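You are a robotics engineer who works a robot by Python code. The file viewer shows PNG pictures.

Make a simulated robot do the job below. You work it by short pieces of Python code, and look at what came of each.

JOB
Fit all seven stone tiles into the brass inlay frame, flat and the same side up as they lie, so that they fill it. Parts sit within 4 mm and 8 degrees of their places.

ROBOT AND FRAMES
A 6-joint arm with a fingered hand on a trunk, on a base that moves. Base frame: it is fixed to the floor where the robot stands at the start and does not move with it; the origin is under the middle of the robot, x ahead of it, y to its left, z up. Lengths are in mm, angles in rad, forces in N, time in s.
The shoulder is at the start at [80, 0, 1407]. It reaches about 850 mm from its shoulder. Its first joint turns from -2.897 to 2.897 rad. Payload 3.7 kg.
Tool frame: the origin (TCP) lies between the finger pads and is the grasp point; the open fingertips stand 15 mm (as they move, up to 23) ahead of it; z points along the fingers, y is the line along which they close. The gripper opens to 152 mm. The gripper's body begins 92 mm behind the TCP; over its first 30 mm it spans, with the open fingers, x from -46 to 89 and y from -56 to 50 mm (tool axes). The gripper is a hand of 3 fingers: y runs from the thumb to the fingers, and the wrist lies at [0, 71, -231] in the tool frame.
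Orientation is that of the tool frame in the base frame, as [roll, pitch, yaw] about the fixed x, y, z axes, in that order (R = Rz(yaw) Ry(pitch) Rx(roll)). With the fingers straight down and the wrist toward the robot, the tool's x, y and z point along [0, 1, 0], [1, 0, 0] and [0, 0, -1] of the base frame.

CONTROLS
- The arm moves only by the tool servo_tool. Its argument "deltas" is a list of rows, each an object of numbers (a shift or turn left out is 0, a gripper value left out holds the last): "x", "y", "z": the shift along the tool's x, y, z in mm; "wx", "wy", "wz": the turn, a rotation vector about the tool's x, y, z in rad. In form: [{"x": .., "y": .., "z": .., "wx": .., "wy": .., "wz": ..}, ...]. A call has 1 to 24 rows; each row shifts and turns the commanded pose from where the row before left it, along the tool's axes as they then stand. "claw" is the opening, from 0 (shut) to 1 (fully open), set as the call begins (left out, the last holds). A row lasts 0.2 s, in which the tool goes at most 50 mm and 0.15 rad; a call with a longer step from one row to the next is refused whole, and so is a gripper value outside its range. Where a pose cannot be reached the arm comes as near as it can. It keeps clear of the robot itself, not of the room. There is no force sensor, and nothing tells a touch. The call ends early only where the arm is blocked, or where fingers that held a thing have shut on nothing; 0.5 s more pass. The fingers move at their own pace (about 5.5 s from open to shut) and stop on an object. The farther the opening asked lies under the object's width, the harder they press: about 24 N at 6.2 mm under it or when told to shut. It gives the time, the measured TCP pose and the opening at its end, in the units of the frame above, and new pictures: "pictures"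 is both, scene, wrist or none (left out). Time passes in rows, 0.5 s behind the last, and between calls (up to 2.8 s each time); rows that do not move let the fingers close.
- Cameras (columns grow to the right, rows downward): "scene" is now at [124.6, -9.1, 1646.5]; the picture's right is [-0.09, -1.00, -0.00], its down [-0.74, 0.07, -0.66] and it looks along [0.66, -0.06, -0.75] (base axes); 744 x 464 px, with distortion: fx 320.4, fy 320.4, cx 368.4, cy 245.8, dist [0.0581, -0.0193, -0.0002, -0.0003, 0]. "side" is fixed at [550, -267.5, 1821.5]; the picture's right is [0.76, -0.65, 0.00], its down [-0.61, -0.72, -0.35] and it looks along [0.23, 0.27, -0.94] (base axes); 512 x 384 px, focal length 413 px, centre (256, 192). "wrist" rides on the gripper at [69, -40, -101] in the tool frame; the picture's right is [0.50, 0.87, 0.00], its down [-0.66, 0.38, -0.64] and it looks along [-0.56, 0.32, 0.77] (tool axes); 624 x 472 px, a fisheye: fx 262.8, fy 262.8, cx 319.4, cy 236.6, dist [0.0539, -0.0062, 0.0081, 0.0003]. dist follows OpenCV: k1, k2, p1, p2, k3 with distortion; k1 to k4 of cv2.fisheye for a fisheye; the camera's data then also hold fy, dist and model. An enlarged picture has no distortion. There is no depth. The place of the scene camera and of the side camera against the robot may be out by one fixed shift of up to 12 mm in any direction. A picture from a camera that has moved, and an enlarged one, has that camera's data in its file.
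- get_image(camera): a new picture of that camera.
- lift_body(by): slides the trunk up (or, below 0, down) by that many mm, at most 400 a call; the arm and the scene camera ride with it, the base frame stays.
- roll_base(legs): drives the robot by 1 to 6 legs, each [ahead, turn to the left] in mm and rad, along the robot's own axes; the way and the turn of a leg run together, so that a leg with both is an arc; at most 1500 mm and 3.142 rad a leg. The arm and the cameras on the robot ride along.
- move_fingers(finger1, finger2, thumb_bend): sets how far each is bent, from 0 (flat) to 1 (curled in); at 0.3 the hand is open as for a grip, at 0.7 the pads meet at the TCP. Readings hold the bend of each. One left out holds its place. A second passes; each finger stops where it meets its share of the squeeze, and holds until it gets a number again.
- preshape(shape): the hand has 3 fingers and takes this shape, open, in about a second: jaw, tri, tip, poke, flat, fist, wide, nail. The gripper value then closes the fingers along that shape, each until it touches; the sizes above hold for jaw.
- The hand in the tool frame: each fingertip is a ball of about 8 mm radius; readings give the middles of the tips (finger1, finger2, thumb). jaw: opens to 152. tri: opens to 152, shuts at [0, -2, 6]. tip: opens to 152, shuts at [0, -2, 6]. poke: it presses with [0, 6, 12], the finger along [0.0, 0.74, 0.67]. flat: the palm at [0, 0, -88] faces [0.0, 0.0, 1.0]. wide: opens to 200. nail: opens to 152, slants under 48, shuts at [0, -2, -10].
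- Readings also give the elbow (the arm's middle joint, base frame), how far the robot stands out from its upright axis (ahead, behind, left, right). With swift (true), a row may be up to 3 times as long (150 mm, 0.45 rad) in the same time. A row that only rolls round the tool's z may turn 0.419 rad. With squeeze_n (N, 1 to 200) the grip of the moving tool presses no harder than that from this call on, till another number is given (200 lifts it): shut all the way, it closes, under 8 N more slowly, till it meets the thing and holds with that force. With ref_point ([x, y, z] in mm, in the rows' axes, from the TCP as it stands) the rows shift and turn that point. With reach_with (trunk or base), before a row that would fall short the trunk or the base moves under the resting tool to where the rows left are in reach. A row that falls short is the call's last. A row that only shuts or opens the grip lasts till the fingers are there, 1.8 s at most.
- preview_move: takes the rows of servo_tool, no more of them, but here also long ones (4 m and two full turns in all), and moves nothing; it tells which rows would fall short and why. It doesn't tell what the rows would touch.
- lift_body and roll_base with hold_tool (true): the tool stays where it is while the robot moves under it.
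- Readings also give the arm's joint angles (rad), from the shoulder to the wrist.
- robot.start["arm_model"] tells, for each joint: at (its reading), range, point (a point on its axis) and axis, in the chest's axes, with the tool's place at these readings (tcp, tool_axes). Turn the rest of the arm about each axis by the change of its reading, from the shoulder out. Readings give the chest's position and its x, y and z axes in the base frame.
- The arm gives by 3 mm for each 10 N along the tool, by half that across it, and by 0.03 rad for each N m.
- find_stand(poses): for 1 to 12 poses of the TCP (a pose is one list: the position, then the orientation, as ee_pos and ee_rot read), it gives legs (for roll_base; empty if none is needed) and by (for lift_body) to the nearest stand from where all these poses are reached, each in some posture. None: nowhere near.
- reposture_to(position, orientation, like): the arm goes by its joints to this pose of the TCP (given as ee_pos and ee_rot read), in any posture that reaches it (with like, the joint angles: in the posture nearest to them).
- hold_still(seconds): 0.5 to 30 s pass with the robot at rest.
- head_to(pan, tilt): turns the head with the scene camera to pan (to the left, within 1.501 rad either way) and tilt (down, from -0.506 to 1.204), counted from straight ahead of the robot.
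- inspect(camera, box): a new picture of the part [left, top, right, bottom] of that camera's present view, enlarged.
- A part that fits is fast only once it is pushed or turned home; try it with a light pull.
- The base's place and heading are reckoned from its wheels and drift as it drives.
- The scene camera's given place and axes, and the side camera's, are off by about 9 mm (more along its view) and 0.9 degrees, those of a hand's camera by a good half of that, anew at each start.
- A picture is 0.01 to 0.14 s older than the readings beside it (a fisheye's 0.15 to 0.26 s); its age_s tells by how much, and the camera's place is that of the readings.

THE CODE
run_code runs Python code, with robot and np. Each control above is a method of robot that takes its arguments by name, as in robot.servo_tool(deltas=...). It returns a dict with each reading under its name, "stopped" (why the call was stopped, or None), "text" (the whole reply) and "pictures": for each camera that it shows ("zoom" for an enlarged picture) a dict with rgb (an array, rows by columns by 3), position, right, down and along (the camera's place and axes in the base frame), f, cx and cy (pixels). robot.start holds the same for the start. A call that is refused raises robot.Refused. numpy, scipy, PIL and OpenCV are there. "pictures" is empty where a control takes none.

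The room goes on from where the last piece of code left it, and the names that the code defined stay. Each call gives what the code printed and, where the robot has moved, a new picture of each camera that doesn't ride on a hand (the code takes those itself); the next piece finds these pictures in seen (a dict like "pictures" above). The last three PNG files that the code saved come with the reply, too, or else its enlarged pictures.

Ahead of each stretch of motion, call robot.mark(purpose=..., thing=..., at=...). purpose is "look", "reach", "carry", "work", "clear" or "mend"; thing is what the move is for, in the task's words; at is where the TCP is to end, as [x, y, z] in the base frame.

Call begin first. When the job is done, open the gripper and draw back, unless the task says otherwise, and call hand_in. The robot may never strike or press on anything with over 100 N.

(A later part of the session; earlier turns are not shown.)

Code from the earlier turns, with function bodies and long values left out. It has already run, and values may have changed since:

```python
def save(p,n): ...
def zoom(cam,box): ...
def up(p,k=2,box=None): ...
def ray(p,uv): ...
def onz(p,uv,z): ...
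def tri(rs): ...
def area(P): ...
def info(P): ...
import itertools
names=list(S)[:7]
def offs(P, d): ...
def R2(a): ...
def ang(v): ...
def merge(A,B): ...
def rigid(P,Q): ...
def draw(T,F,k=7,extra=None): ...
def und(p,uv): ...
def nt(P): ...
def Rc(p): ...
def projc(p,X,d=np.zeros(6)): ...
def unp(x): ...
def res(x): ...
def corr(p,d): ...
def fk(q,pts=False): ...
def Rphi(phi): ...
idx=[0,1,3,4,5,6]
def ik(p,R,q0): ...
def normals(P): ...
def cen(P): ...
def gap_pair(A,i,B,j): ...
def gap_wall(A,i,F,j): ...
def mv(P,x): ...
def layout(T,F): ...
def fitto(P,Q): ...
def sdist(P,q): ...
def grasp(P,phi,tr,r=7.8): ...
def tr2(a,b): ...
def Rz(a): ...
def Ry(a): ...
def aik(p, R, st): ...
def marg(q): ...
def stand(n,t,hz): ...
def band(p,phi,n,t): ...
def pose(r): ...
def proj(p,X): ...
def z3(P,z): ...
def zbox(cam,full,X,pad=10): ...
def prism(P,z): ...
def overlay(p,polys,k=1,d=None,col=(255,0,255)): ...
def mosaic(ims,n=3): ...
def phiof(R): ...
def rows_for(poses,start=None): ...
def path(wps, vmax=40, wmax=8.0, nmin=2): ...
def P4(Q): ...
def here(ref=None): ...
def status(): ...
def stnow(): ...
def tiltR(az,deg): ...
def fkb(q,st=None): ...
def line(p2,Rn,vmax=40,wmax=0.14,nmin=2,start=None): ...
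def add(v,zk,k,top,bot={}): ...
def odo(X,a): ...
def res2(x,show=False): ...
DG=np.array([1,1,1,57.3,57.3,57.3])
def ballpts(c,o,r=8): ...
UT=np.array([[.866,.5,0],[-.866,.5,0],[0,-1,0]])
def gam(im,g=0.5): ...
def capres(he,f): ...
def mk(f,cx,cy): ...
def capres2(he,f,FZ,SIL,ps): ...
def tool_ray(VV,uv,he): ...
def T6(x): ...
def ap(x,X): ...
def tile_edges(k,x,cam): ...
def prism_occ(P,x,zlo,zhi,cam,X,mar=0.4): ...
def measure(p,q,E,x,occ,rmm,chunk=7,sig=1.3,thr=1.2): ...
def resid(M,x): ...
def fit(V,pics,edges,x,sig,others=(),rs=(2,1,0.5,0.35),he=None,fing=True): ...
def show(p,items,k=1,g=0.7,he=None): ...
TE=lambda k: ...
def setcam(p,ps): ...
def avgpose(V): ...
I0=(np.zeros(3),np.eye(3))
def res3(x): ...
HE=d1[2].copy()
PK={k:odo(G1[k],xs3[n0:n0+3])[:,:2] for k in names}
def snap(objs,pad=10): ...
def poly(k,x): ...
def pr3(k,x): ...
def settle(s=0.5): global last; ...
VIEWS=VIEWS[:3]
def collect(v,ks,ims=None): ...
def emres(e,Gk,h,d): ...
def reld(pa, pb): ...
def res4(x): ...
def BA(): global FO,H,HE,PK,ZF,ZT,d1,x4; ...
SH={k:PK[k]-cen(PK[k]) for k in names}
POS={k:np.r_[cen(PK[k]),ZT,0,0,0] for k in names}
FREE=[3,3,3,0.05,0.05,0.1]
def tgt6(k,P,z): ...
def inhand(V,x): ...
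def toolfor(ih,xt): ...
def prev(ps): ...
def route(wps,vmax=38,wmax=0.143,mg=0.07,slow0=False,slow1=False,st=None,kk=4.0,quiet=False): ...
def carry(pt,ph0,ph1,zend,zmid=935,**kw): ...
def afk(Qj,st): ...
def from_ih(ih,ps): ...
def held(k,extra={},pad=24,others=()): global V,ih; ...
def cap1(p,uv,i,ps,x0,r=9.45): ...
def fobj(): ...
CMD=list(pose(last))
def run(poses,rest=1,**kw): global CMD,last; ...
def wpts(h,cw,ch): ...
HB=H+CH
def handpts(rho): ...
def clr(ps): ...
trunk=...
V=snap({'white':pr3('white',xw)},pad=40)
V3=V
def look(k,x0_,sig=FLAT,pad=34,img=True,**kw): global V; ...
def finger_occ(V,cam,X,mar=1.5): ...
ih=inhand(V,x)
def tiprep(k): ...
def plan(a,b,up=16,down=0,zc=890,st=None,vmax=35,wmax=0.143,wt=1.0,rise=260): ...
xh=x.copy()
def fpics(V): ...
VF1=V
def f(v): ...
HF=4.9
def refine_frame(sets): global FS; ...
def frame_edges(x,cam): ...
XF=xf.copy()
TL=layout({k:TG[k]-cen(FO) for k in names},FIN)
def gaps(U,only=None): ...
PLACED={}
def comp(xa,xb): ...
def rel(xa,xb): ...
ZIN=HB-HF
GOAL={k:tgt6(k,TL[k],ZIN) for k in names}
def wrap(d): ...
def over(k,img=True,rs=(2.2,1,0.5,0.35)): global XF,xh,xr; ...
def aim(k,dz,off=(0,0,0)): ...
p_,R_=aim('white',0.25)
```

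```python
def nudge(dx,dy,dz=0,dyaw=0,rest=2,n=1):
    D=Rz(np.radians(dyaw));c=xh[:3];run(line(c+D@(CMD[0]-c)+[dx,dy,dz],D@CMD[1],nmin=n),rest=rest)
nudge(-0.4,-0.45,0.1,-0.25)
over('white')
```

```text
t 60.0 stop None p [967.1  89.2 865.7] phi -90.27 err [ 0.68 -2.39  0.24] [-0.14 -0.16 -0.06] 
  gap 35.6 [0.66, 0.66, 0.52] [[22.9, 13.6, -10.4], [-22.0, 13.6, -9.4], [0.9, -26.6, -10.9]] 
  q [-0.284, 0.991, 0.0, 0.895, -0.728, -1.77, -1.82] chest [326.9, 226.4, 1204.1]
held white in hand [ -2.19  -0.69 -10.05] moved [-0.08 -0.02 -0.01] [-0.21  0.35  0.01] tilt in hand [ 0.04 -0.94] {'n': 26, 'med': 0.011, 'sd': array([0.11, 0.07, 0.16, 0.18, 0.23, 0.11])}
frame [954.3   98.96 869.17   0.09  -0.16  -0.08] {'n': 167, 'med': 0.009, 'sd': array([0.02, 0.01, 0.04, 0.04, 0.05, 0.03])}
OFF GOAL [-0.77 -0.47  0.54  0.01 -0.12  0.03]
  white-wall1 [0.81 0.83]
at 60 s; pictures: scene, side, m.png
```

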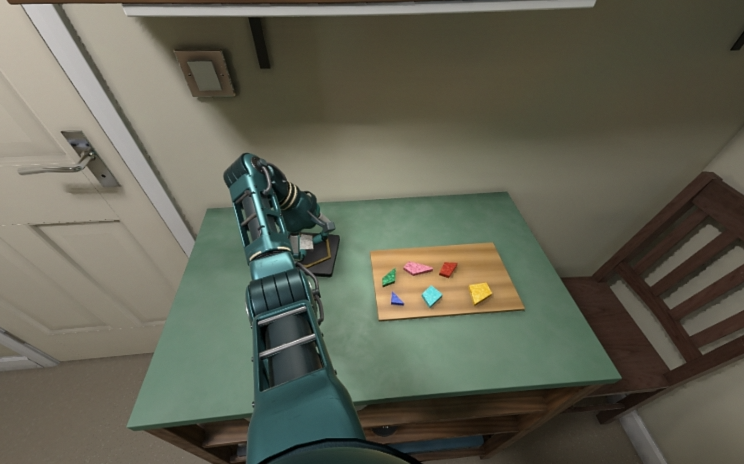

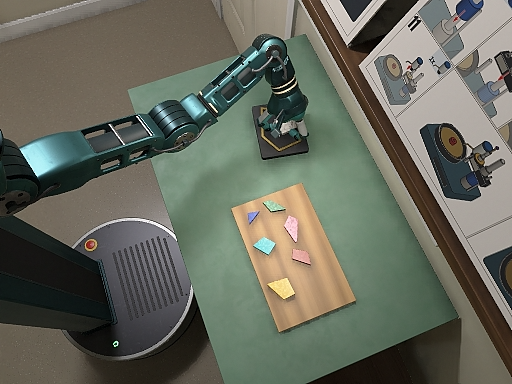

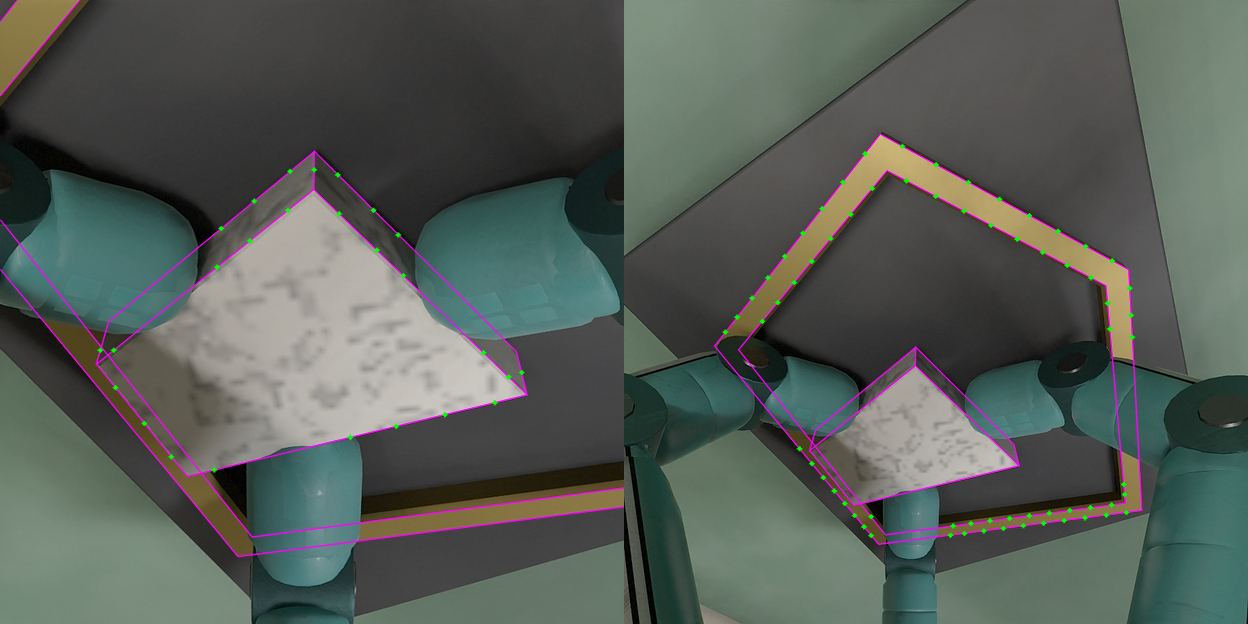

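```python
np.set_printoptions(precision=2,suppress=True,linewidth=170)
JR=np.array([VV['r']['joint angles'] for VV in VIEWS]+[robot.start['joint angles']])
for j in idx:
    v=np.unique(JR[:,j]);ss=np.linspace(0.0013,0.005,40000);sc_=abs(np.exp(2j*np.pi*v[None]/ss[:,None]).mean(1));k_=np.argsort(-sc_)[:1];print(j,len(v),ss[k_]*1000,sc_[k_])
v=np.unique(JR[:,idx]);sc_=np.cos(2*np.pi*v[None]/ss[:,None]).mean(1);print('all',ss[sc_.argmax()],sc_.max())
XF0=np.array([954.2,98.0,869.1,0,0,0]);ST=[326.9,226.3,-0.3454,1204.1]
for VV in VIEWS[-5:]:
    xf,MF,s=fit(VV,fpics(VV),frame_edges,np.r_[XF[:3],0,0,XF[5]],[3,3,2,0.01,0.01,0.02],others=[(SH['white'],from_ih(ih,VV['ps']),-HB,0.4)])
    Rf,tf=T6(xf);pa=XF0[:3]+Rf.T@(VV['ps'][0]-tf);Ra=Rf.T@VV['ps'][1]
    qa=aik(pa,Ra,ST);qc=aik(VV['ps'][0],VV['cmdR'],ST)
    print('cmd ',qc[idx]*1000,'\nseen',qa[idx]*1000,'\nread',np.array(VV['r']['joint angles'])[idx]*1000,pa-VV['ps'][0],'\n')
```

```text
0 15 [2.03] [0.66]
1 19 [2.15] [0.67]
3 21 [2.34] [0.66]
4 16 [2.4] [0.58]
5 21 [2.34] [0.65]
6 18 [2.54] [0.6]
all 0.002341668541713543 0.5325249627935366
cmd  [ -289.32  1022.66   881.59  -746.19 -1785.81 -1840.33] 
seen [ -288.49  1018.8    889.87  -746.45 -1784.99 -1844.56] 
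read [ -288.  1016.   895.  -745. -1787. -1845.] [-0.12 -0.58  0.  ] 

cmd  [ -289.24  1003.25   887.37  -739.52 -1776.55 -1820.48] 
seen [ -289.3   1006.5    877.25  -744.15 -1772.95 -1820.65] 
read [ -290.  1005.   881.  -742. -1775. -1820.] [-0.15 -1.14 -0.41] 

cmd  [ -286.05   994.96   890.73  -726.27 -1768.   -1817.81] 
seen [ -286.84   994.84   887.86  -731.89 -1765.56 -1813.35] 
read [ -286.   993.   892.  -730. -1768. -1812.] [ 0.27 -0.89 -0.39] 

cmd  [ -285.4    996.93   884.61  -725.4  -1765.89 -1821.17] 
seen [ -286.89   992.59   891.78  -731.06 -1761.66 -1821.03] 
read [ -286.   991.   895.  -730. -1765. -1820.] [ 0.72 -0.63 -0.09] 

cmd  [ -284.61   996.77   885.33  -726.06 -1768.57 -1818.95] 
seen [ -284.53   994.53   888.75  -729.8  -1766.88 -1820.97] 
read [ -284.   991.   895.  -728. -1770. -1820.] [-0.1  -0.95 -0.08]
at 60 s; pictures: none, as the robot has not moved
```

```python
nudge(0.35,0.15,0,0)
over('white',img=False);save(V['z']['white']['rgb'][::2,::2],'m.png')
```

```text
t 61.1 stop None p [967.4  92.  864.9] phi -90.27 err [ 0.63  0.26 -0.56] [-0.14 -0.16 -0.06] 
  gap 35.7 [0.66, 0.66, 0.52] [[22.9, 13.6, -10.4], [-22.0, 13.6, -9.4], [0.9, -26.6, -10.9]] 
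  q [-0.286, 0.993, 0.0, 0.888, -0.728, -1.768, -1.817] chest [327.0, 226.3, 1204.1]
held white in hand [ -2.18  -0.71 -10.18] moved [ 0.01 -0.01 -0.13] [-0.12  0.18 -0.01] tilt in hand [-0.13 -1.06] {'n': 26, 'med': 0.011, 'sd': array([0.11, 0.07, 0.17, 0.18, 0.23, 0.11])}
frame [954.09  97.94 869.45   0.14  -0.06  -0.11] {'n': 167, 'med': 0.009, 'sd': array([0.02, 0.01, 0.04, 0.04, 0.05, 0.03])}
OFF GOAL [-0.21  0.71  0.42  0.08  0.02  0.08]
  white-wall1 [1.04 1.03]
at 61 s; pictures: scene, side, m.png
```

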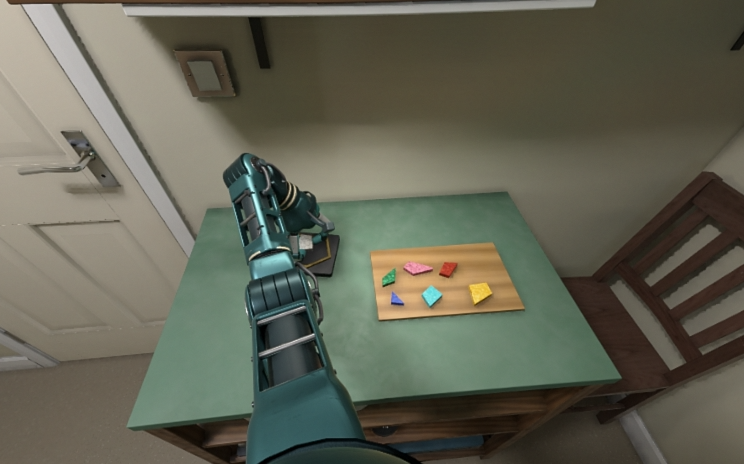

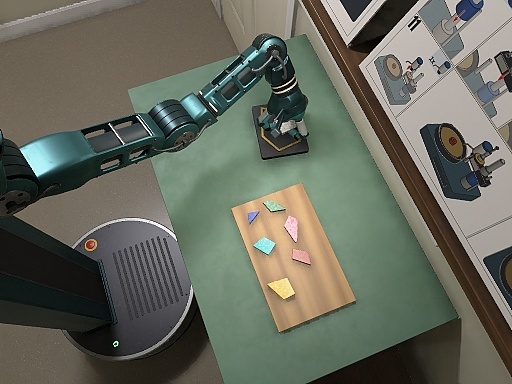

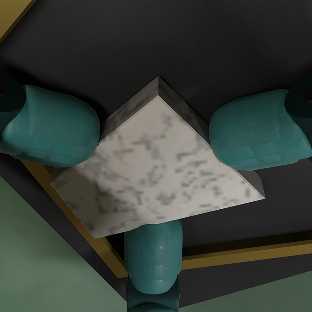

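```python
nudge(0.75,-0.55,0,0)
over('white',img=False);save(V['z']['white']['rgb'][::2,::2],'m.png')
```

```text
t 62.2 stop None p [968.5  91.5 866.2] phi -90.27 err [0.98 0.31 0.74] [-0.14 -0.16 -0.06] 
  gap 35.8 [0.66, 0.66, 0.52] [[22.9, 13.6, -10.4], [-22.0, 13.6, -9.4], [0.9, -26.6, -10.9]] 
  q [-0.286, 1.0, 0.0, 0.88, -0.728, -1.765, -1.815] chest [327.0, 226.3, 1204.1]
held white in hand [ -2.15  -0.66 -10.07] moved [0.03 0.04 0.11] [ 0.11 -0.19 -0.02] tilt in hand [ 0.05 -0.95] {'n': 26, 'med': 0.012, 'sd': array([0.11, 0.07, 0.16, 0.18, 0.23, 0.11])}
frame [953.77  97.91 868.62   0.15  -0.07  -0.12] {'n': 165, 'med': 0.012, 'sd': array([0.02, 0.01, 0.05, 0.04, 0.05, 0.03])}
OFF GOAL [ 0.83  0.23  1.13 -0.   -0.19  0.1 ]
  white-wall1 [-0.08 -0.1 ]
at 62 s; pictures: scene, side, m.png
```

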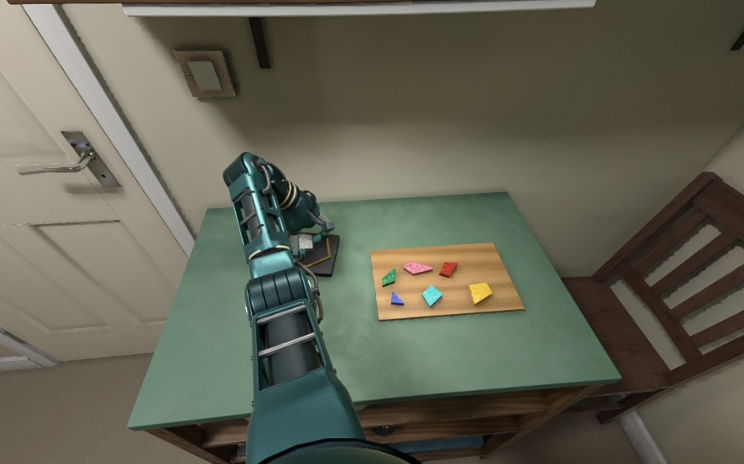

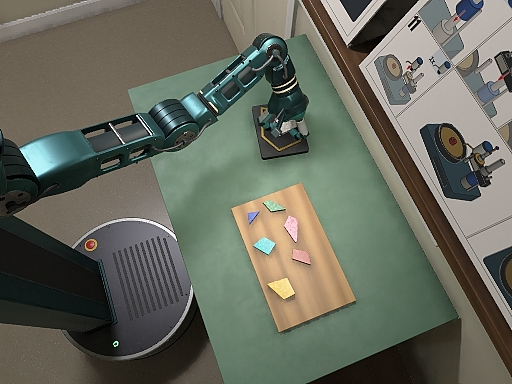

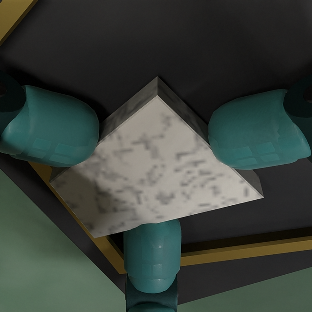

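```python
nudge(-0.4,-0.3,-0.2,0)
over('white',img=False);save(V['z']['white']['rgb'][::2,::2],'m.png')
al=(xr-GOAL['white'])[:2]@[0.555,0.832];print('along',al)
if abs(al)<0.45:
    robot.mark(purpose='clear',thing='white stone tile',at=list(map(float,CMD[0]+[0,0,18])))
    run([],rest=3,claw=44/152)
    over('white')
```

```text
t 63.3 stop None p [967.9  89.8 864.9] phi -90.27 err [ 0.78 -1.09 -0.36] [-0.14 -0.16 -0.06] 
  gap 35.8 [0.66, 0.66, 0.52] [[22.9, 13.6, -10.4], [-22.0, 13.6, -9.4], [0.9, -26.6, -10.9]] 
  q [-0.284, 0.997, 0.0, 0.881, -0.728, -1.763, -1.815] chest [326.9, 226.3, 1204.1]
held white in hand [ -2.16  -0.66 -10.12] moved [-0.02  0.01 -0.05] [-0.12  0.17  0.01] tilt in hand [-0.12 -1.06] {'n': 26, 'med': 0.01, 'sd': array([0.11, 0.07, 0.16, 0.18, 0.23, 0.11])}
frame [953.84  98.34 869.24   0.1   -0.09  -0.14] {'n': 165, 'med': 0.011, 'sd': array([0.02, 0.01, 0.04, 0.04, 0.05, 0.03])}
OFF GOAL [ 0.37 -0.49  0.35  0.11  0.    0.09]
  white-wall1 [-0.12 -0.14]
along -0.20206488183135848
t 64.8 stop None p [968.   89.8 865.3] phi -90.27 err [ 0.88 -1.09  0.04] [-0.14 -0.16 -0.06] 
  gap 41.8 [0.63, 0.63, 0.5] [[25.5, 15.1, -9.7], [-25.4, 15.3, -9.3], [0.0, -30.5, -9.6]] 
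  q [-0.284, 0.998, 0.0, 0.881, -0.728, -1.763, -1.815] chest [326.9, 226.3, 1204.1]
held white in hand [-2.07 -0.65 -9.36] moved [0.1  0.01 0.76] [ 0.02 -0.04  0.06] tilt in hand [-0.07 -1.05] {'n': 32, 'med': 0.013, 'sd': array([0.11, 0.06, 0.16, 0.17, 0.21, 0.11])}
frame [953.77  98.38 868.92   0.11  -0.1   -0.13] {'n': 169, 'med': 0.007, 'sd': array([0.01, 0.01, 0.04, 0.04, 0.05, 0.02])}
OFF GOAL [ 0.35 -0.54 -0.09  0.08 -0.04  0.02]
  white-wall1 [-0.14 -0.13]
at 65 s; pictures: scene, side, m.png
```

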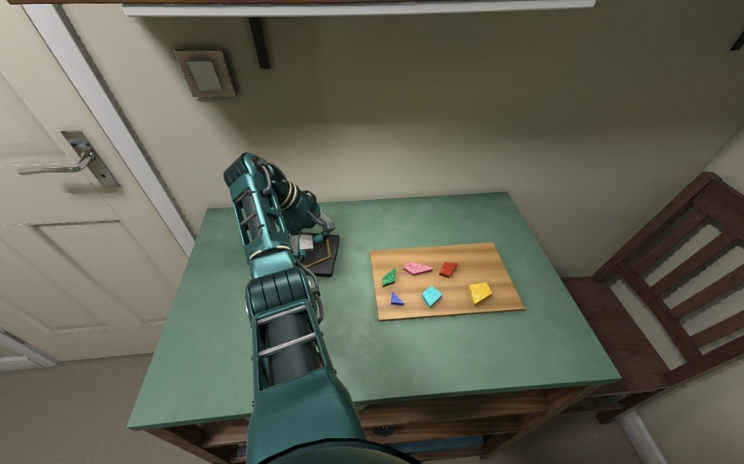

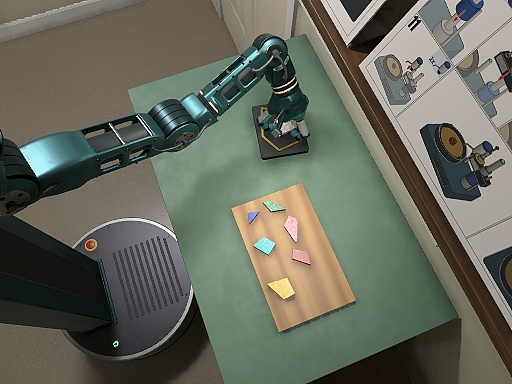

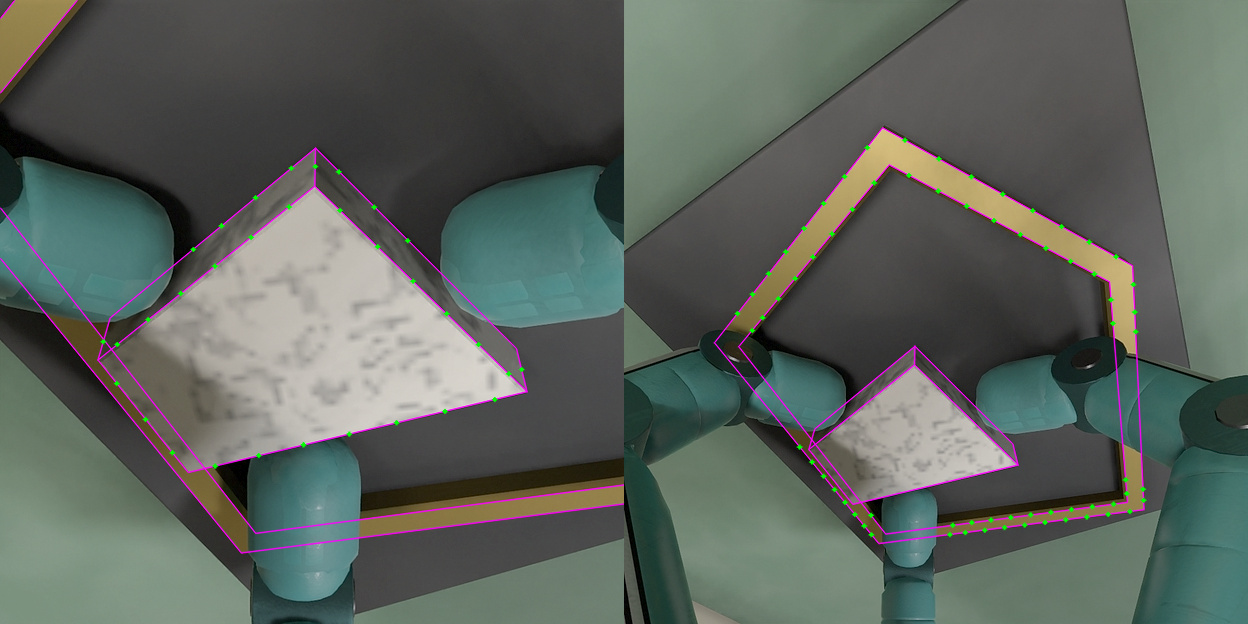

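```python
PLACED['white']=np.r_[xr[:2],ZIN,0,0,xr[5]]
def sth(hz): return [327.3,226.3,-0.3454,hz]
def band2(p,phi,zs,m=0.03):
    hs=[hz for hz in range(1120,1481,10) if min(marg(aik([*p,z],Rphi(phi),sth(hz))) for z in zs)>m]
    return (hs[0],hs[-1]) if hs else None
for k in names:
    if k=='white': continue
    P=TL[k]+XF0[:2];dth=np.degrees(GOAL[k][5]);print(k,round(dth))
    for tr in itertools.combinations(range(len(P)),3):
        for ph in range(0,360,4):
            g=grasp(P,ph,tr,6.5)
            if g['mar'].min()<1.5 or abs(g['dev']).max()>(38 if k not in('yellow','blue') else 27): continue
            gp=grasp(PK[k],ph-dth,tr,6.5);out=[]
            for j in range(3):
                f=(ph+120*j)%360;b=band2(g['c'],f,(870,885))
                if b: out.append((f,band2(gp['c'],f-dth,(857,866)),b))
            print('  ',tr,ph,'dev',g['dev'].round(),'mar',g['mar'].round(),'rho %.1f'%g['rho'],out)
```

```text
green 165
   (1, 3, 4) 188 dev [ -4. -24.  35.] mar [10. 13. 11.] rho 19.9 [(308, None, (1120, 1400)), (68, (1200, 1480), (1120, 1330))]
   (1, 3, 4) 192 dev [ -8. -28.  31.] mar [10. 15. 14.] rho 19.8 [(312, None, (1120, 1410)), (72, (1190, 1480), (1120, 1320))]
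   (1, 3, 4) 196 dev [-12. -32.  27.] mar [10. 17. 15.] rho 19.8 [(316, None, (1120, 1410)), (76, (1180, 1480), (1130, 1310))]
   (1, 3, 4) 200 dev [-16. -36.  23.] mar [10. 16. 12.] rho 19.9 [(320, None, (1120, 1420)), (80, (1170, 1480), (1150, 1300))]
blue 82
   (0, 1, 2) 116 dev [24.  8. -5.] mar [14. 18.  9.] rho 15.3 []
   (0, 1, 2) 120 dev [20.  4. -9.] mar [14. 19. 10.] rho 15.2 [(240, (1450, 1450), (1270, 1270)), (0, (1200, 1480), (1450, 1470))]
   (0, 1, 2) 124 dev [ 16.   0. -13.] mar [13. 20. 12.] rho 15.2 [(244, (1450, 1450), (1260, 1280)), (4, (1200, 1480), (1260, 1470))]
   (0, 1, 2) 128 dev [ 12.  -4. -17.] mar [11. 20. 13.] rho 15.2 [(248, (1450, 1450), (1260, 1300)), (8, (1190, 1480), (1120, 1470))]
   (0, 1, 2) 132 dev [  8.  -8. -21.] mar [10. 19. 14.] rho 15.3 [(252, (1450, 1450), (1250, 1310)), (12, (1180, 1480), (1120, 1460))]
   (0, 1, 2) 136 dev [  4. -12. -25.] mar [ 9. 18. 12.] rho 15.4 [(256, (1450, 1460), (1240, 1320)), (16, (1180, 1480), (1120, 1460))]
pink -130
   (0, 1, 3) 268 dev [-12.  37.  14.] mar [ 9. 24.  2.] rho 25.1 [(268, (1200, 1430), (1180, 1390)), (28, None, (1120, 1450))]
   (0, 1, 3) 272 dev [-16.  33.  10.] mar [ 7. 27.  2.] rho 24.8 [(272, (1220, 1420), (1160, 1400)), (32, None, (1120, 1450))]
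   (0, 1, 3) 276 dev [-20.  29.   6.] mar [ 4. 24.  3.] rho 24.6 [(276, (1230, 1420), (1140, 1410)), (36, None, (1120, 1440))]
   (0, 1, 3) 280 dev [-24.  25.   2.] mar [ 2. 22.  3.] rho 24.5 [(280, (1250, 1410), (1130, 1410)), (40, None, (1120, 1430))]
   (1, 3, 4) 188 dev [ -3. -26.  34.] mar [14. 17.  6.] rho 23.5 [(308, (1330, 1360), (1120, 1450)), (68, (1330, 1340), (1190, 1380))]
   (1, 3, 4) 192 dev [ -7. -30.  30.] mar [14. 20.  9.] rho 23.4 [(312, (1330, 1350), (1120, 1460)), (72, (1330, 1350), (1210, 1370))]
   (1, 3, 4) 196 dev [-11. -34.  26.] mar [14. 22. 11.] rho 23.5 [(316, (1330, 1340), (1120, 1460)), (76, (1320, 1360), (1220, 1360))]
   (1, 3, 4) 200 dev [-15. -38.  22.] mar [14. 23. 14.] rho 23.7 [(320, None, (1120, 1470)), (80, (1320, 1370), (1240, 1350))]
cyan -124
   (0, 1, 2) 276 dev [-21.   7.  38.] mar [ 3. 11.  8.] rho 25.8 [(276, (1300, 1480), (1120, 1340)), (36, None, (1120, 1390))]
   (0, 1, 2) 280 dev [-25.   3.  34.] mar [ 2. 13.  9.] rho 25.6 [(280, (1310, 1480), (1120, 1350)), (40, None, (1120, 1380))]
   (0, 2, 3) 220 dev [ 35. -26. -15.] mar [ 3.  5. 16.] rho 26.2 [(340, None, (1440, 1440))]
   (0, 2, 3) 224 dev [ 31. -30. -19.] mar [ 5.  5. 14.] rho 26.1 []
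   (0, 2, 3) 228 dev [ 27. -34. -23.] mar [ 8.  4. 12.] rho 26.1 []
red -167
   (0, 1, 2) 248 dev [-17.  36.  36.] mar [13.  7. 13.] rho 22.2 [(8, None, (1120, 1400))]
   (0, 1, 2) 252 dev [-21.  32.  32.] mar [15. 10. 13.] rho 21.9 [(12, None, (1120, 1400))]
   (0, 1, 2) 256 dev [-25.  28.  28.] mar [18. 12. 14.] rho 21.7 [(256, (1270, 1310), (1120, 1150)), (16, None, (1120, 1390))]
   (0, 1, 2) 260 dev [-29.  24.  24.] mar [15. 14. 14.] rho 21.7 [(260, (1280, 1300), (1120, 1190)), (20, None, (1120, 1390))]
   (0, 1, 2) 264 dev [-33.  20.  20.] mar [13. 14. 14.] rho 21.7 [(264, (1280, 1290), (1120, 1210)), (24, (1280, 1280), (1120, 1380))]
   (0, 1, 2) 268 dev [-37.  16.  16.] mar [11. 12. 15.] rho 21.9 [(268, (1280, 1280), (1120, 1240)), (28, (1280, 1290), (1120, 1370))]
   (0, 2, 3) 196 dev [ 35. -32.   9.] mar [ 6. 20. 10.] rho 22.6 [(316, None, (1120, 1360)), (76, (1150, 1420), (1120, 1200))]
   (0, 2, 3) 200 dev [ 31. -36.   5.] mar [ 7. 18. 11.] rho 22.7 [(320, None, (1120, 1370)), (80, (1140, 1420), (1120, 1160))]
yellow 156
   (0, 1, 3) 236 dev [-14.  25. -13.] mar [21. 12. 11.] rho 26.3 [(236, None, (1290, 1290)), (356, (1310, 1390), (1480, 1480))]
   (0, 1, 3) 240 dev [-18.  21. -17.] mar [24. 14. 10.] rho 26.3 [(240, None, (1280, 1310)), (0, (1300, 1400), (1300, 1480))]
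   (0, 1, 3) 244 dev [-22.  17. -21.] mar [22. 16.  9.] rho 26.4 [(244, None, (1270, 1320)), (4, (1280, 1410), (1140, 1480))]
   (0, 1, 3) 248 dev [-26.  13. -25.] mar [19. 19.  8.] rho 26.7 [(248, None, (1260, 1330)), (8, (1270, 1420), (1120, 1470))]
at 65 s; pictures: none, as the robot has not moved
```

```python
robot.mark(purpose='clear',thing='white stone tile',at=list(map(float,CMD[0]+[0,0,80])))
trunk(80)
def approach(k,phip,phg,tr,up=0,extra=11):
    # phip: hand direction at the place; phg: direction of the first listed edge's finger at the place
    global GR
    dth=np.degrees(GOAL[k][5]-POS[k][5]);g=grasp(poly(k,POS[k])[:,:2],phg-dth,tr,6.5);GR=dict(k=k,phip=phip,phg=phg,tr=tr)
    ps=plan(CMD,(np.r_[g['c'],880.],Rphi(phip-dth)),up=up,zc=890,vmax=42)
    if prev(ps):
        robot.mark(purpose='reach',thing=k+' stone tile',at=[float(g['c'][0]),float(g['c'][1]),857.0])
        run(ps,rest=2,claw=min(47,2*(g['rho']-8)+extra)/152)
        POS[k]=look(k,POS[k],pad=26)
approach('green',73,193,(1,3,4))
```

```text
t 66.4 stop None p [965.9  90.4 945.3] phi -90.26 err [-1.22 -0.49  0.04] [-0.14 -0.1  -0.06] 
  gap 41.8 [0.63, 0.63, 0.5] [[25.5, 15.1, -9.7], [-25.4, 15.3, -9.3], [0.0, -30.5, -9.6]] 
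  q [-0.284, 0.995, 0.0, 0.883, -0.728, -1.763, -1.815] chest [326.0, 226.2, 1285.2]
rows 7 max tilt 1 min margin 0.15 max n 880 wrist z 1175 end q [ 0.09  0.5   0.    1.63 -0.65 -1.77 -2.21] 
 low [940 935 931 924 912 890 877]
every row is in reach
t 68.4 stop None p [794.3 -53.  880.7] phi -91.92 err [ 0.12 -0.25  0.7 ] [ 0.15 -0.01  0.17] 
  gap 33.7 [0.66, 0.66, 0.53] [[22.0, 12.5, -10.6], [-22.1, 12.9, -9.8], [0.1, -25.8, -10.8]] 
  q [0.087, 0.497, 0.0, 1.632, -0.646, -1.768, -2.22] chest [325.9, 226.2, 1285.2]
green [796.72 -50.78 865.44  -0.01   0.03   0.14] d [-0.49  1.51 -1.36 -0.01  0.03  0.14] (15, 0.041) in hand [-2.46  2.02 14.57] avg-cmd [ 0.12 -0.61  0.2 ]
at 68 s; pictures: scene, side, m.png
```

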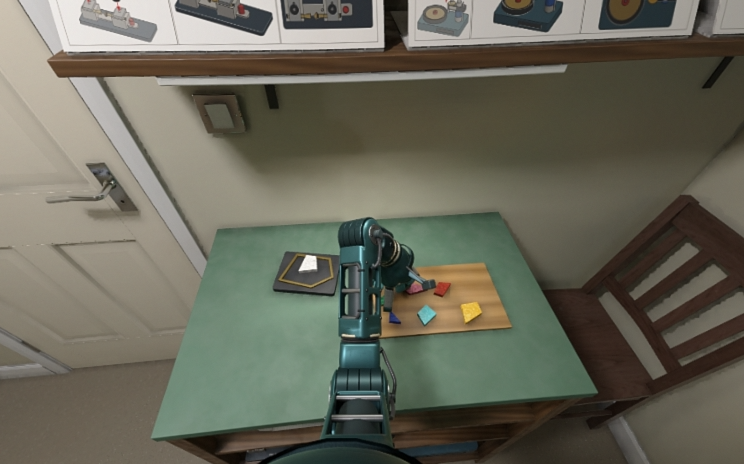

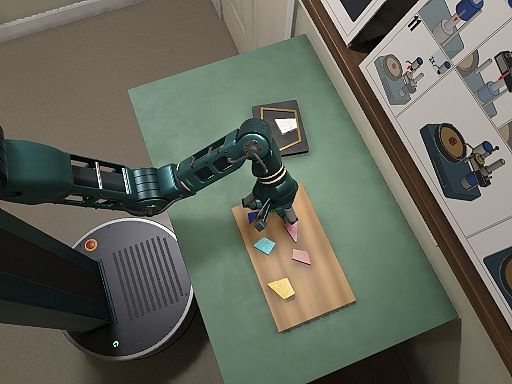

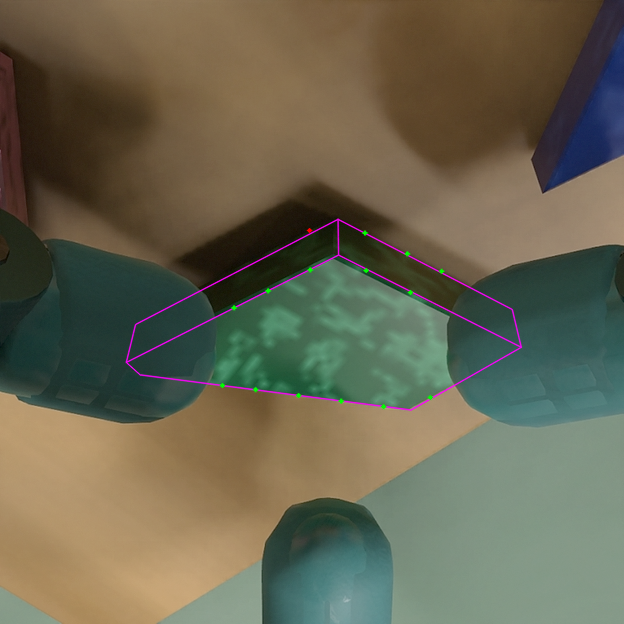

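```python
POS['green'][2]=866.8
V=snap({k:pr3(k,POS[k]) for k in ('green','pink','blue','cyan')},pad=16);ims=[]
for k in V['z']:
    x,M,s=fit(V,[V['z'][k]],TE(k),POS[k],[3,3,0.5 if k in('green','pink') else 3,0.002,0.002,0.02]);print(k,x*DG,s);ims.append(show(V['z'][k],[(TE(k),x,M)]))
    if s and s['n']>10: POS[k]=x
save(up(V['full']),'w.png')
for VV,th_,f1 in ((V3,[(298,446),(442,378)],[(1000,455),(855,387)]),(VF1,[(322,444),(466,390)],[(975,452),(827,395)])):
    for uv,i in ((th_,2),(f1,0)):
        o_,d_=tool_ray(VV,uv,HE);lat=np.cross([0,0,1],UT[i]);lat*=np.sign(lat@o_)
        X=o_+d_*((np.array([11,10.3])-o_@lat)/(d_@lat))[:,None];print(i,X@UT[i],X[:,2],np.linalg.norm(X[0]-X[1]))
def fclear(ps,rho,objs):
    # least gap between the drawn fingers (nail shape) and prisms (polygon, top z)
    ch=np.array([(68+(rho-32)*0.6,-46),(rho+23,-15),(rho+1.3,-7.5)]);pts=np.concatenate([np.linspace(ch[j],ch[j+1],12) for j in range(2)]);rad=np.r_[np.linspace(11,10,12),np.linspace(9.5,8.5,12)];out={}
    for n_,(P,zt) in objs.items():
        o_=[]
        for i in range(3):
            Y=ps[0]+(np.outer(pts[:,0],UT[i])+np.outer(pts[:,1],[0,0,1]))@ps[1].T
            o_.append(round(min(np.hypot(max(0,sdist(P[:,:2],y[:2])),max(0,y[2]-zt))-r_ for y,r_ in zip(Y,rad)),1))
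        if min(o_)<8: out[n_]=list(map(float,o_))
    return out
def onboard(k): return {m:(poly(m,POS[m]),867.2) for m in names if m!=k and m not in PLACED}
for phg in (188,193,198):
    dth=np.degrees(GOAL['green'][5]-POS['green'][5]);g=grasp(poly('green',POS['green'])[:,:2],phg-dth,(1,3,4),6.5)
    print(phg,[fclear((np.r_[g['c'],857.5],Rphi(phg-120-dth)),r_,onboard('green')) for r_ in (25,22.5,20)])
```

```text
green [795.82 -51.85 866.92   0.01   0.06   0.18] {'n': 18, 'med': 0.035, 'sd': array([0.17, 0.11, 0.26, 0.11, 0.11, 0.27])}
pink [ 794.03 -120.68  867.17   -0.      0.01   -0.52] {'n': 28, 'med': 0.045, 'sd': array([0.1 , 0.07, 0.19, 0.11, 0.11, 0.13])}
blue [740.6  -36.8  866.22  -0.03  -0.01  -0.3 ] {'n': 20, 'med': 0.023, 'sd': array([0.07, 0.15, 0.32, 0.11, 0.11, 0.15])}
cyan [ 715.75 -111.58  866.05   -0.01   -0.01   -0.23] {'n': 16, 'med': 0.027, 'sd': array([0.04, 0.05, 0.19, 0.11, 0.11, 0.16])}
2 [68.17 53.78] [-49.08 -16.35] 35.756096316162484
0 [68.17 53.43] [-49.87 -18.3 ] 34.84920559072703
2 [65.13 48.29] [-46.62 -16.72] 34.32932477909903
0 [65.07 47.66] [-47.24 -17.03] 34.878792427476554
188 [{'blue': [-0.0, 45.9, 38.0], 'pink': [60.5, 46.1, -3.1]}, {'blue': [-0.1, 43.6, 36.2], 'pink': [58.3, 44.9, -1.5]}, {'blue': [-0.2, 41.4, 34.4], 'pink': [56.2, 43.7, 0.3]}]
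193 [{'blue': [-3.7, 45.7, 41.2], 'pink': [57.5, 46.7, -4.6]}, {'blue': [-3.7, 43.5, 39.3], 'pink': [55.5, 45.3, -3.8]}, {'blue': [-3.6, 41.4, 37.4], 'pink': [53.5, 43.9, -2.4]}]
198 [{'blue': [-7.3, 45.3, 44.2], 'pink': [54.4, 47.2, -5.1]}, {'blue': [-6.8, 43.2, 42.2], 'pink': [52.6, 45.5, -4.7]}, {'blue': [-6.3, 41.2, 40.3], 'pink': [50.7, 44.0, -4.2]}]
at 68 s; pictures: w.png
```

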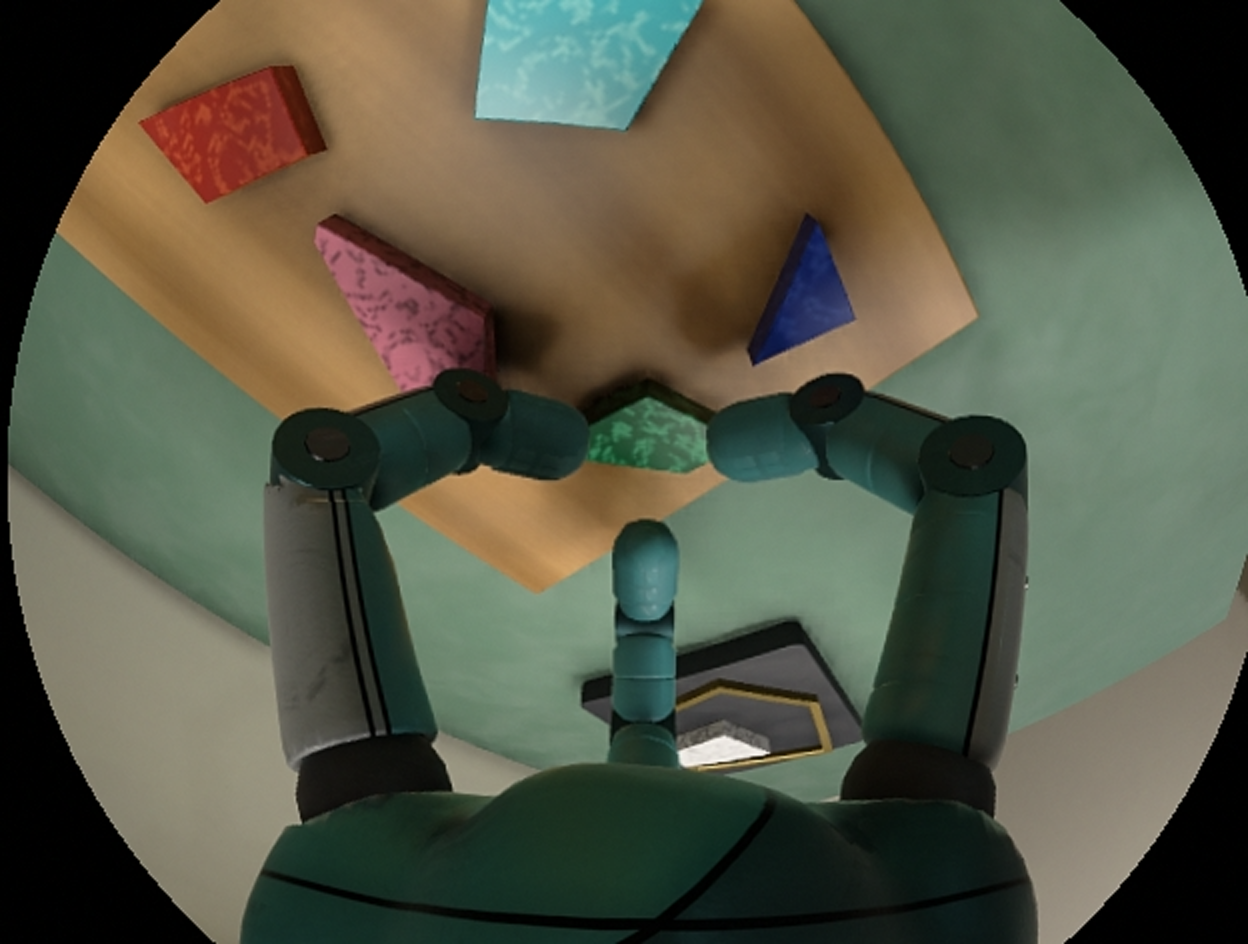

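```python
def fclear(ps,rho,objs):
    ch=np.array([(68+(rho-32)*0.5,-48),(rho+21.7,-17),(rho+1.3,-7.5)]);pts=np.concatenate([np.linspace(ch[j],ch[j+1],12) for j in range(2)]);rad=np.r_[np.linspace(11,9.3,12),np.linspace(9.3,8.7,12)];out={}
    for n_,(P,zt) in objs.items():
        o_=[]
        for i in range(3):
            Y=ps[0]+(np.outer(pts[:,0],UT[i])+np.outer(pts[:,1],[0,0,1]))@ps[1].T
            o_.append(round(min(np.hypot(max(0,sdist(P[:,:2],y[:2])),max(0,y[2]-zt))-r_ for y,r_ in zip(Y,rad)),1))
        if min(o_)<8: out[n_]=float(min(o_))
    return out
for k,tr,phs in (('green',(1,3,4),(184,187,190,193)),('pink',(1,3,4),(188,194)),('red',(0,1,2),(260,266)),('red',(0,2,3),(196,)),('cyan',(0,1,2),(278,)),('cyan',(1,2,3),(180,)),('cyan',(0,2,3),(220,)),('yellow',(0,1,3),(244,)),('blue',(0,1,2),(128,))):
    for phg in phs:
        dth=np.degrees(GOAL[k][5]-POS[k][5]);g=grasp(poly(k,POS[k])[:,:2],phg-dth,tr,6.5)
        print(k,tr,phg,g['dev'].round(),g['mar'].round(),round(g['rho'],1),[fclear((np.r_[g['c'],857.7],Rphi(phg-dth)),g['rho']+e,onboard(k)) for e in (5,3,0)])
```

```text
green (1, 3, 4) 184 [  0. -20.  39.] [10. 10.  9.] 20.0 [{'blue': 2.5, 'pink': 2.1}, {'blue': 2.5, 'pink': 3.4}, {'blue': 2.5, 'pink': 5.5}]
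green (1, 3, 4) 187 [ -3. -23.  36.] [10. 12. 11.] 19.9 [{'blue': 0.6, 'pink': 0.5}, {'blue': 0.6, 'pink': 1.7}, {'blue': 0.7, 'pink': 3.8}]
green (1, 3, 4) 190 [ -6. -26.  33.] [10. 14. 13.] 19.8 [{'blue': -1.5, 'pink': -0.7}, {'blue': -1.4, 'pink': 0.4}, {'blue': -1.1, 'pink': 2.2}]
green (1, 3, 4) 193 [ -9. -29.  30.] [10. 16. 14.] 19.8 [{'blue': -3.6, 'pink': -1.5}, {'blue': -3.3, 'pink': -0.7}, {'blue': -2.9, 'pink': 0.9}]
pink (1, 3, 4) 188 [ -3. -26.  34.] [14. 17.  6.] 23.5 [{'green': -5.3, 'cyan': 3.6}, {'green': -4.6, 'cyan': 4.8}, {'green': -3.3, 'cyan': 7.0}]
pink (1, 3, 4) 194 [ -9. -32.  28.] [14. 21. 10.] 23.4 [{'green': -3.6, 'cyan': 7.5}, {'green': -2.8}, {'green': -1.7}]
red (0, 1, 2) 260 [-29.  24.  24.] [15. 14. 14.] 21.7 [{'pink': -5.5, 'yellow': 7.9}, {'pink': -4.9}, {'pink': -3.9}]
red (0, 1, 2) 266 [-35.  18.  18.] [12. 13. 15.] 21.8 [{'pink': -7.4, 'yellow': 7.5}, {'pink': -6.6}, {'pink': -5.5}]
red (0, 2, 3) 196 [ 35. -32.   9.] [ 6. 20. 10.] 22.6 [{'cyan': 6.7}, {}, {}]
cyan (0, 1, 2) 278 [-23.   5.  36.] [ 2. 12.  8.] 25.7 [{}, {}, {}]
cyan (1, 2, 3) 180 [-17.  14.  25.] [ 6. 18. -3.] 26.0 [{'red': 5.4}, {'red': 7.2}, {}]
cyan (0, 2, 3) 220 [ 35. -26. -15.] [ 3.  5. 16.] 26.2 [{'pink': 2.8}, {'pink': 4.4}, {'pink': 7.0}]
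yellow (0, 1, 3) 244 [-22.  17. -21.] [22. 16.  9.] 26.4 [{}, {}, {}]
blue (0, 1, 2) 128 [ 12.  -4. -17.] [11. 20. 13.] 15.2 [{}, {}, {}]
at 68 s; pictures: none, as the robot has not moved
```

```python
def descend(k,extra=8,dz=-9.3):
    dth=np.degrees(GOAL[k][5]-POS[k][5]);g=grasp(poly(k,POS[k])[:,:2],GR['phg']-dth,GR['tr'],6.5)
    run(line([*g['c'],POS[k][2]+dz],Rphi(GR['phip']-dth),vmax=8),rest=2,**({} if extra is None else dict(claw=min(47,2*(g['rho']-8)+extra)/152)))
    POS[k]=look(k,POS[k],[3,3,1.5,0.002,0.002,0.05]);g=grasp(poly(k,POS[k])[:,:2],GR['phg']-dth,GR['tr'],6.5);print('centre off',g['c']-CMD[0][:2])
GR.update(phg=188,phip=68)
descend('green',extra=7)
```

```text
t 69.6 stop None p [791.4 -50.3 857.1] phi -97.02 err [-0.57  0.55 -0.52] [ 0.02 -0.12 -0.11] 
  gap 29.9 [0.68, 0.68, 0.54] [[19.6, 12.4, -9.6], [-19.1, 11.7, -10.0], [-0.4, -23.3, -10.7]] 
  q [0.08, 0.476, 0.0, 1.573, -0.672, -1.752, -2.1] chest [325.8, 226.3, 1285.2]
green [795.96 -52.02 867.68   0.02   0.1   -0.21] d [ 0.14 -0.16  0.76  0.01  0.04 -0.39] (22, 0.027) in hand [ -4.13  -0.67 -10.05] avg-cmd [-0.14  0.62 -0.51]
centre off [ 0.21 -0.25]
at 70 s; pictures: scene, side, m.png
```

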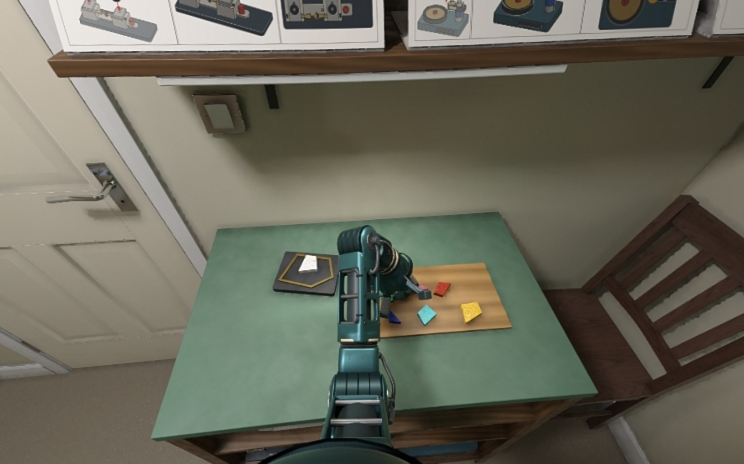

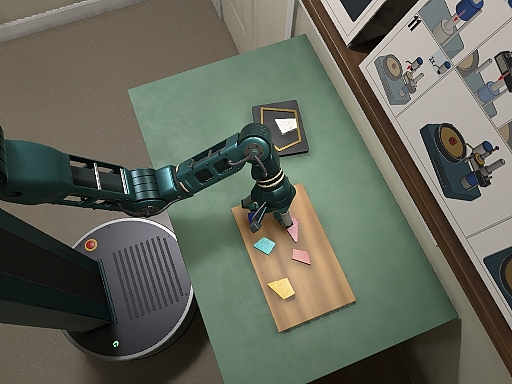

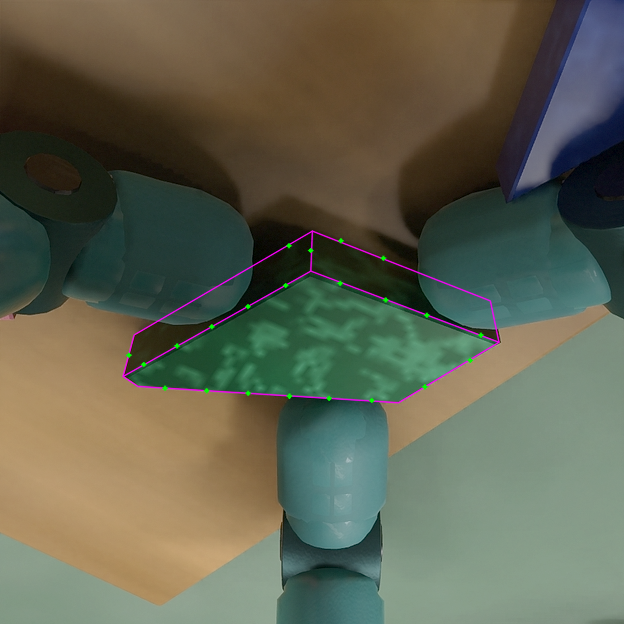

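```python
def grip(k,N=6):
    global ih
    run([],rest=3,claw=0,squeeze_n=N)
    x=look(k,POS[k],FREE,img=False);ih=inhand(V,x);tiprep(k)
    pt,Rt=toolfor(ih,comp(XF0,GOAL[k]));robot.mark(purpose='carry',thing=k+' stone tile',at=list(map(float,pt)))
    run(line(CMD[0]+[0,0,8],CMD[1],nmin=1),rest=1)
    x,M=held(k);tiprep(k);save(show(V['z'][k],[(TE(k),x,M)],1),'m.png')
grip('green',6)
```

```text
t 70.8 stop None p [791.3 -50.4 857. ] phi -97.02 err [-0.67  0.45 -0.62] [ 0.09 -0.01 -0.11] 
  gap 23.9 [0.71, 0.7, 0.56] [[17.1, 9.6, -10.0], [-16.8, 9.5, -11.2], [-0.5, -19.6, -10.4]] 
  q [0.08, 0.478, 0.0, 1.573, -0.672, -1.752, -2.101] chest [325.8, 226.2, 1285.1]
green [796.43 -51.61 868.71   2.    -0.86  -1.09] d [ 0.47  0.4   1.03  1.98 -0.96 -0.89] (17, 0.033) in hand [ -4.54  -0.2  -11.09] avg-cmd [-0.22  0.53 -0.61]
  tip 0 outside 7.3 above -1.2  tip 1 outside 5.2 above -0.3  tip 2 outside 6.5 above 0.0
t 71.5 stop None p [791.5 -51.2 864. ] phi -97.02 err [-0.47 -0.35 -1.62] [ 0.02 -0.12 -0.11] 
  gap 23.7 [0.71, 0.7, 0.56] [[17.1, 9.6, -10.0], [-16.8, 9.5, -11.2], [-0.5, -19.6, -10.4]] 
  q [0.08, 0.485, 0.0, 1.592, -0.674, -1.773, -2.119] chest [325.8, 226.3, 1285.2]
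held green in hand [ -4.08  -0.29 -11.56] moved [ 0.46 -0.09 -0.47] [ 1.57  3.39 -0.81] tilt in hand [-2.9  -0.44] {'n': 17, 'med': 0.063, 'sd': array([0.3 , 0.13, 0.35, 0.36, 0.46, 0.35])}
  tip 0 outside 6.6 above -2.7  tip 1 outside 5.7 above 0.2  tip 2 outside 6.3 above -1.2
at 72 s; pictures: scene, side, m.png
```

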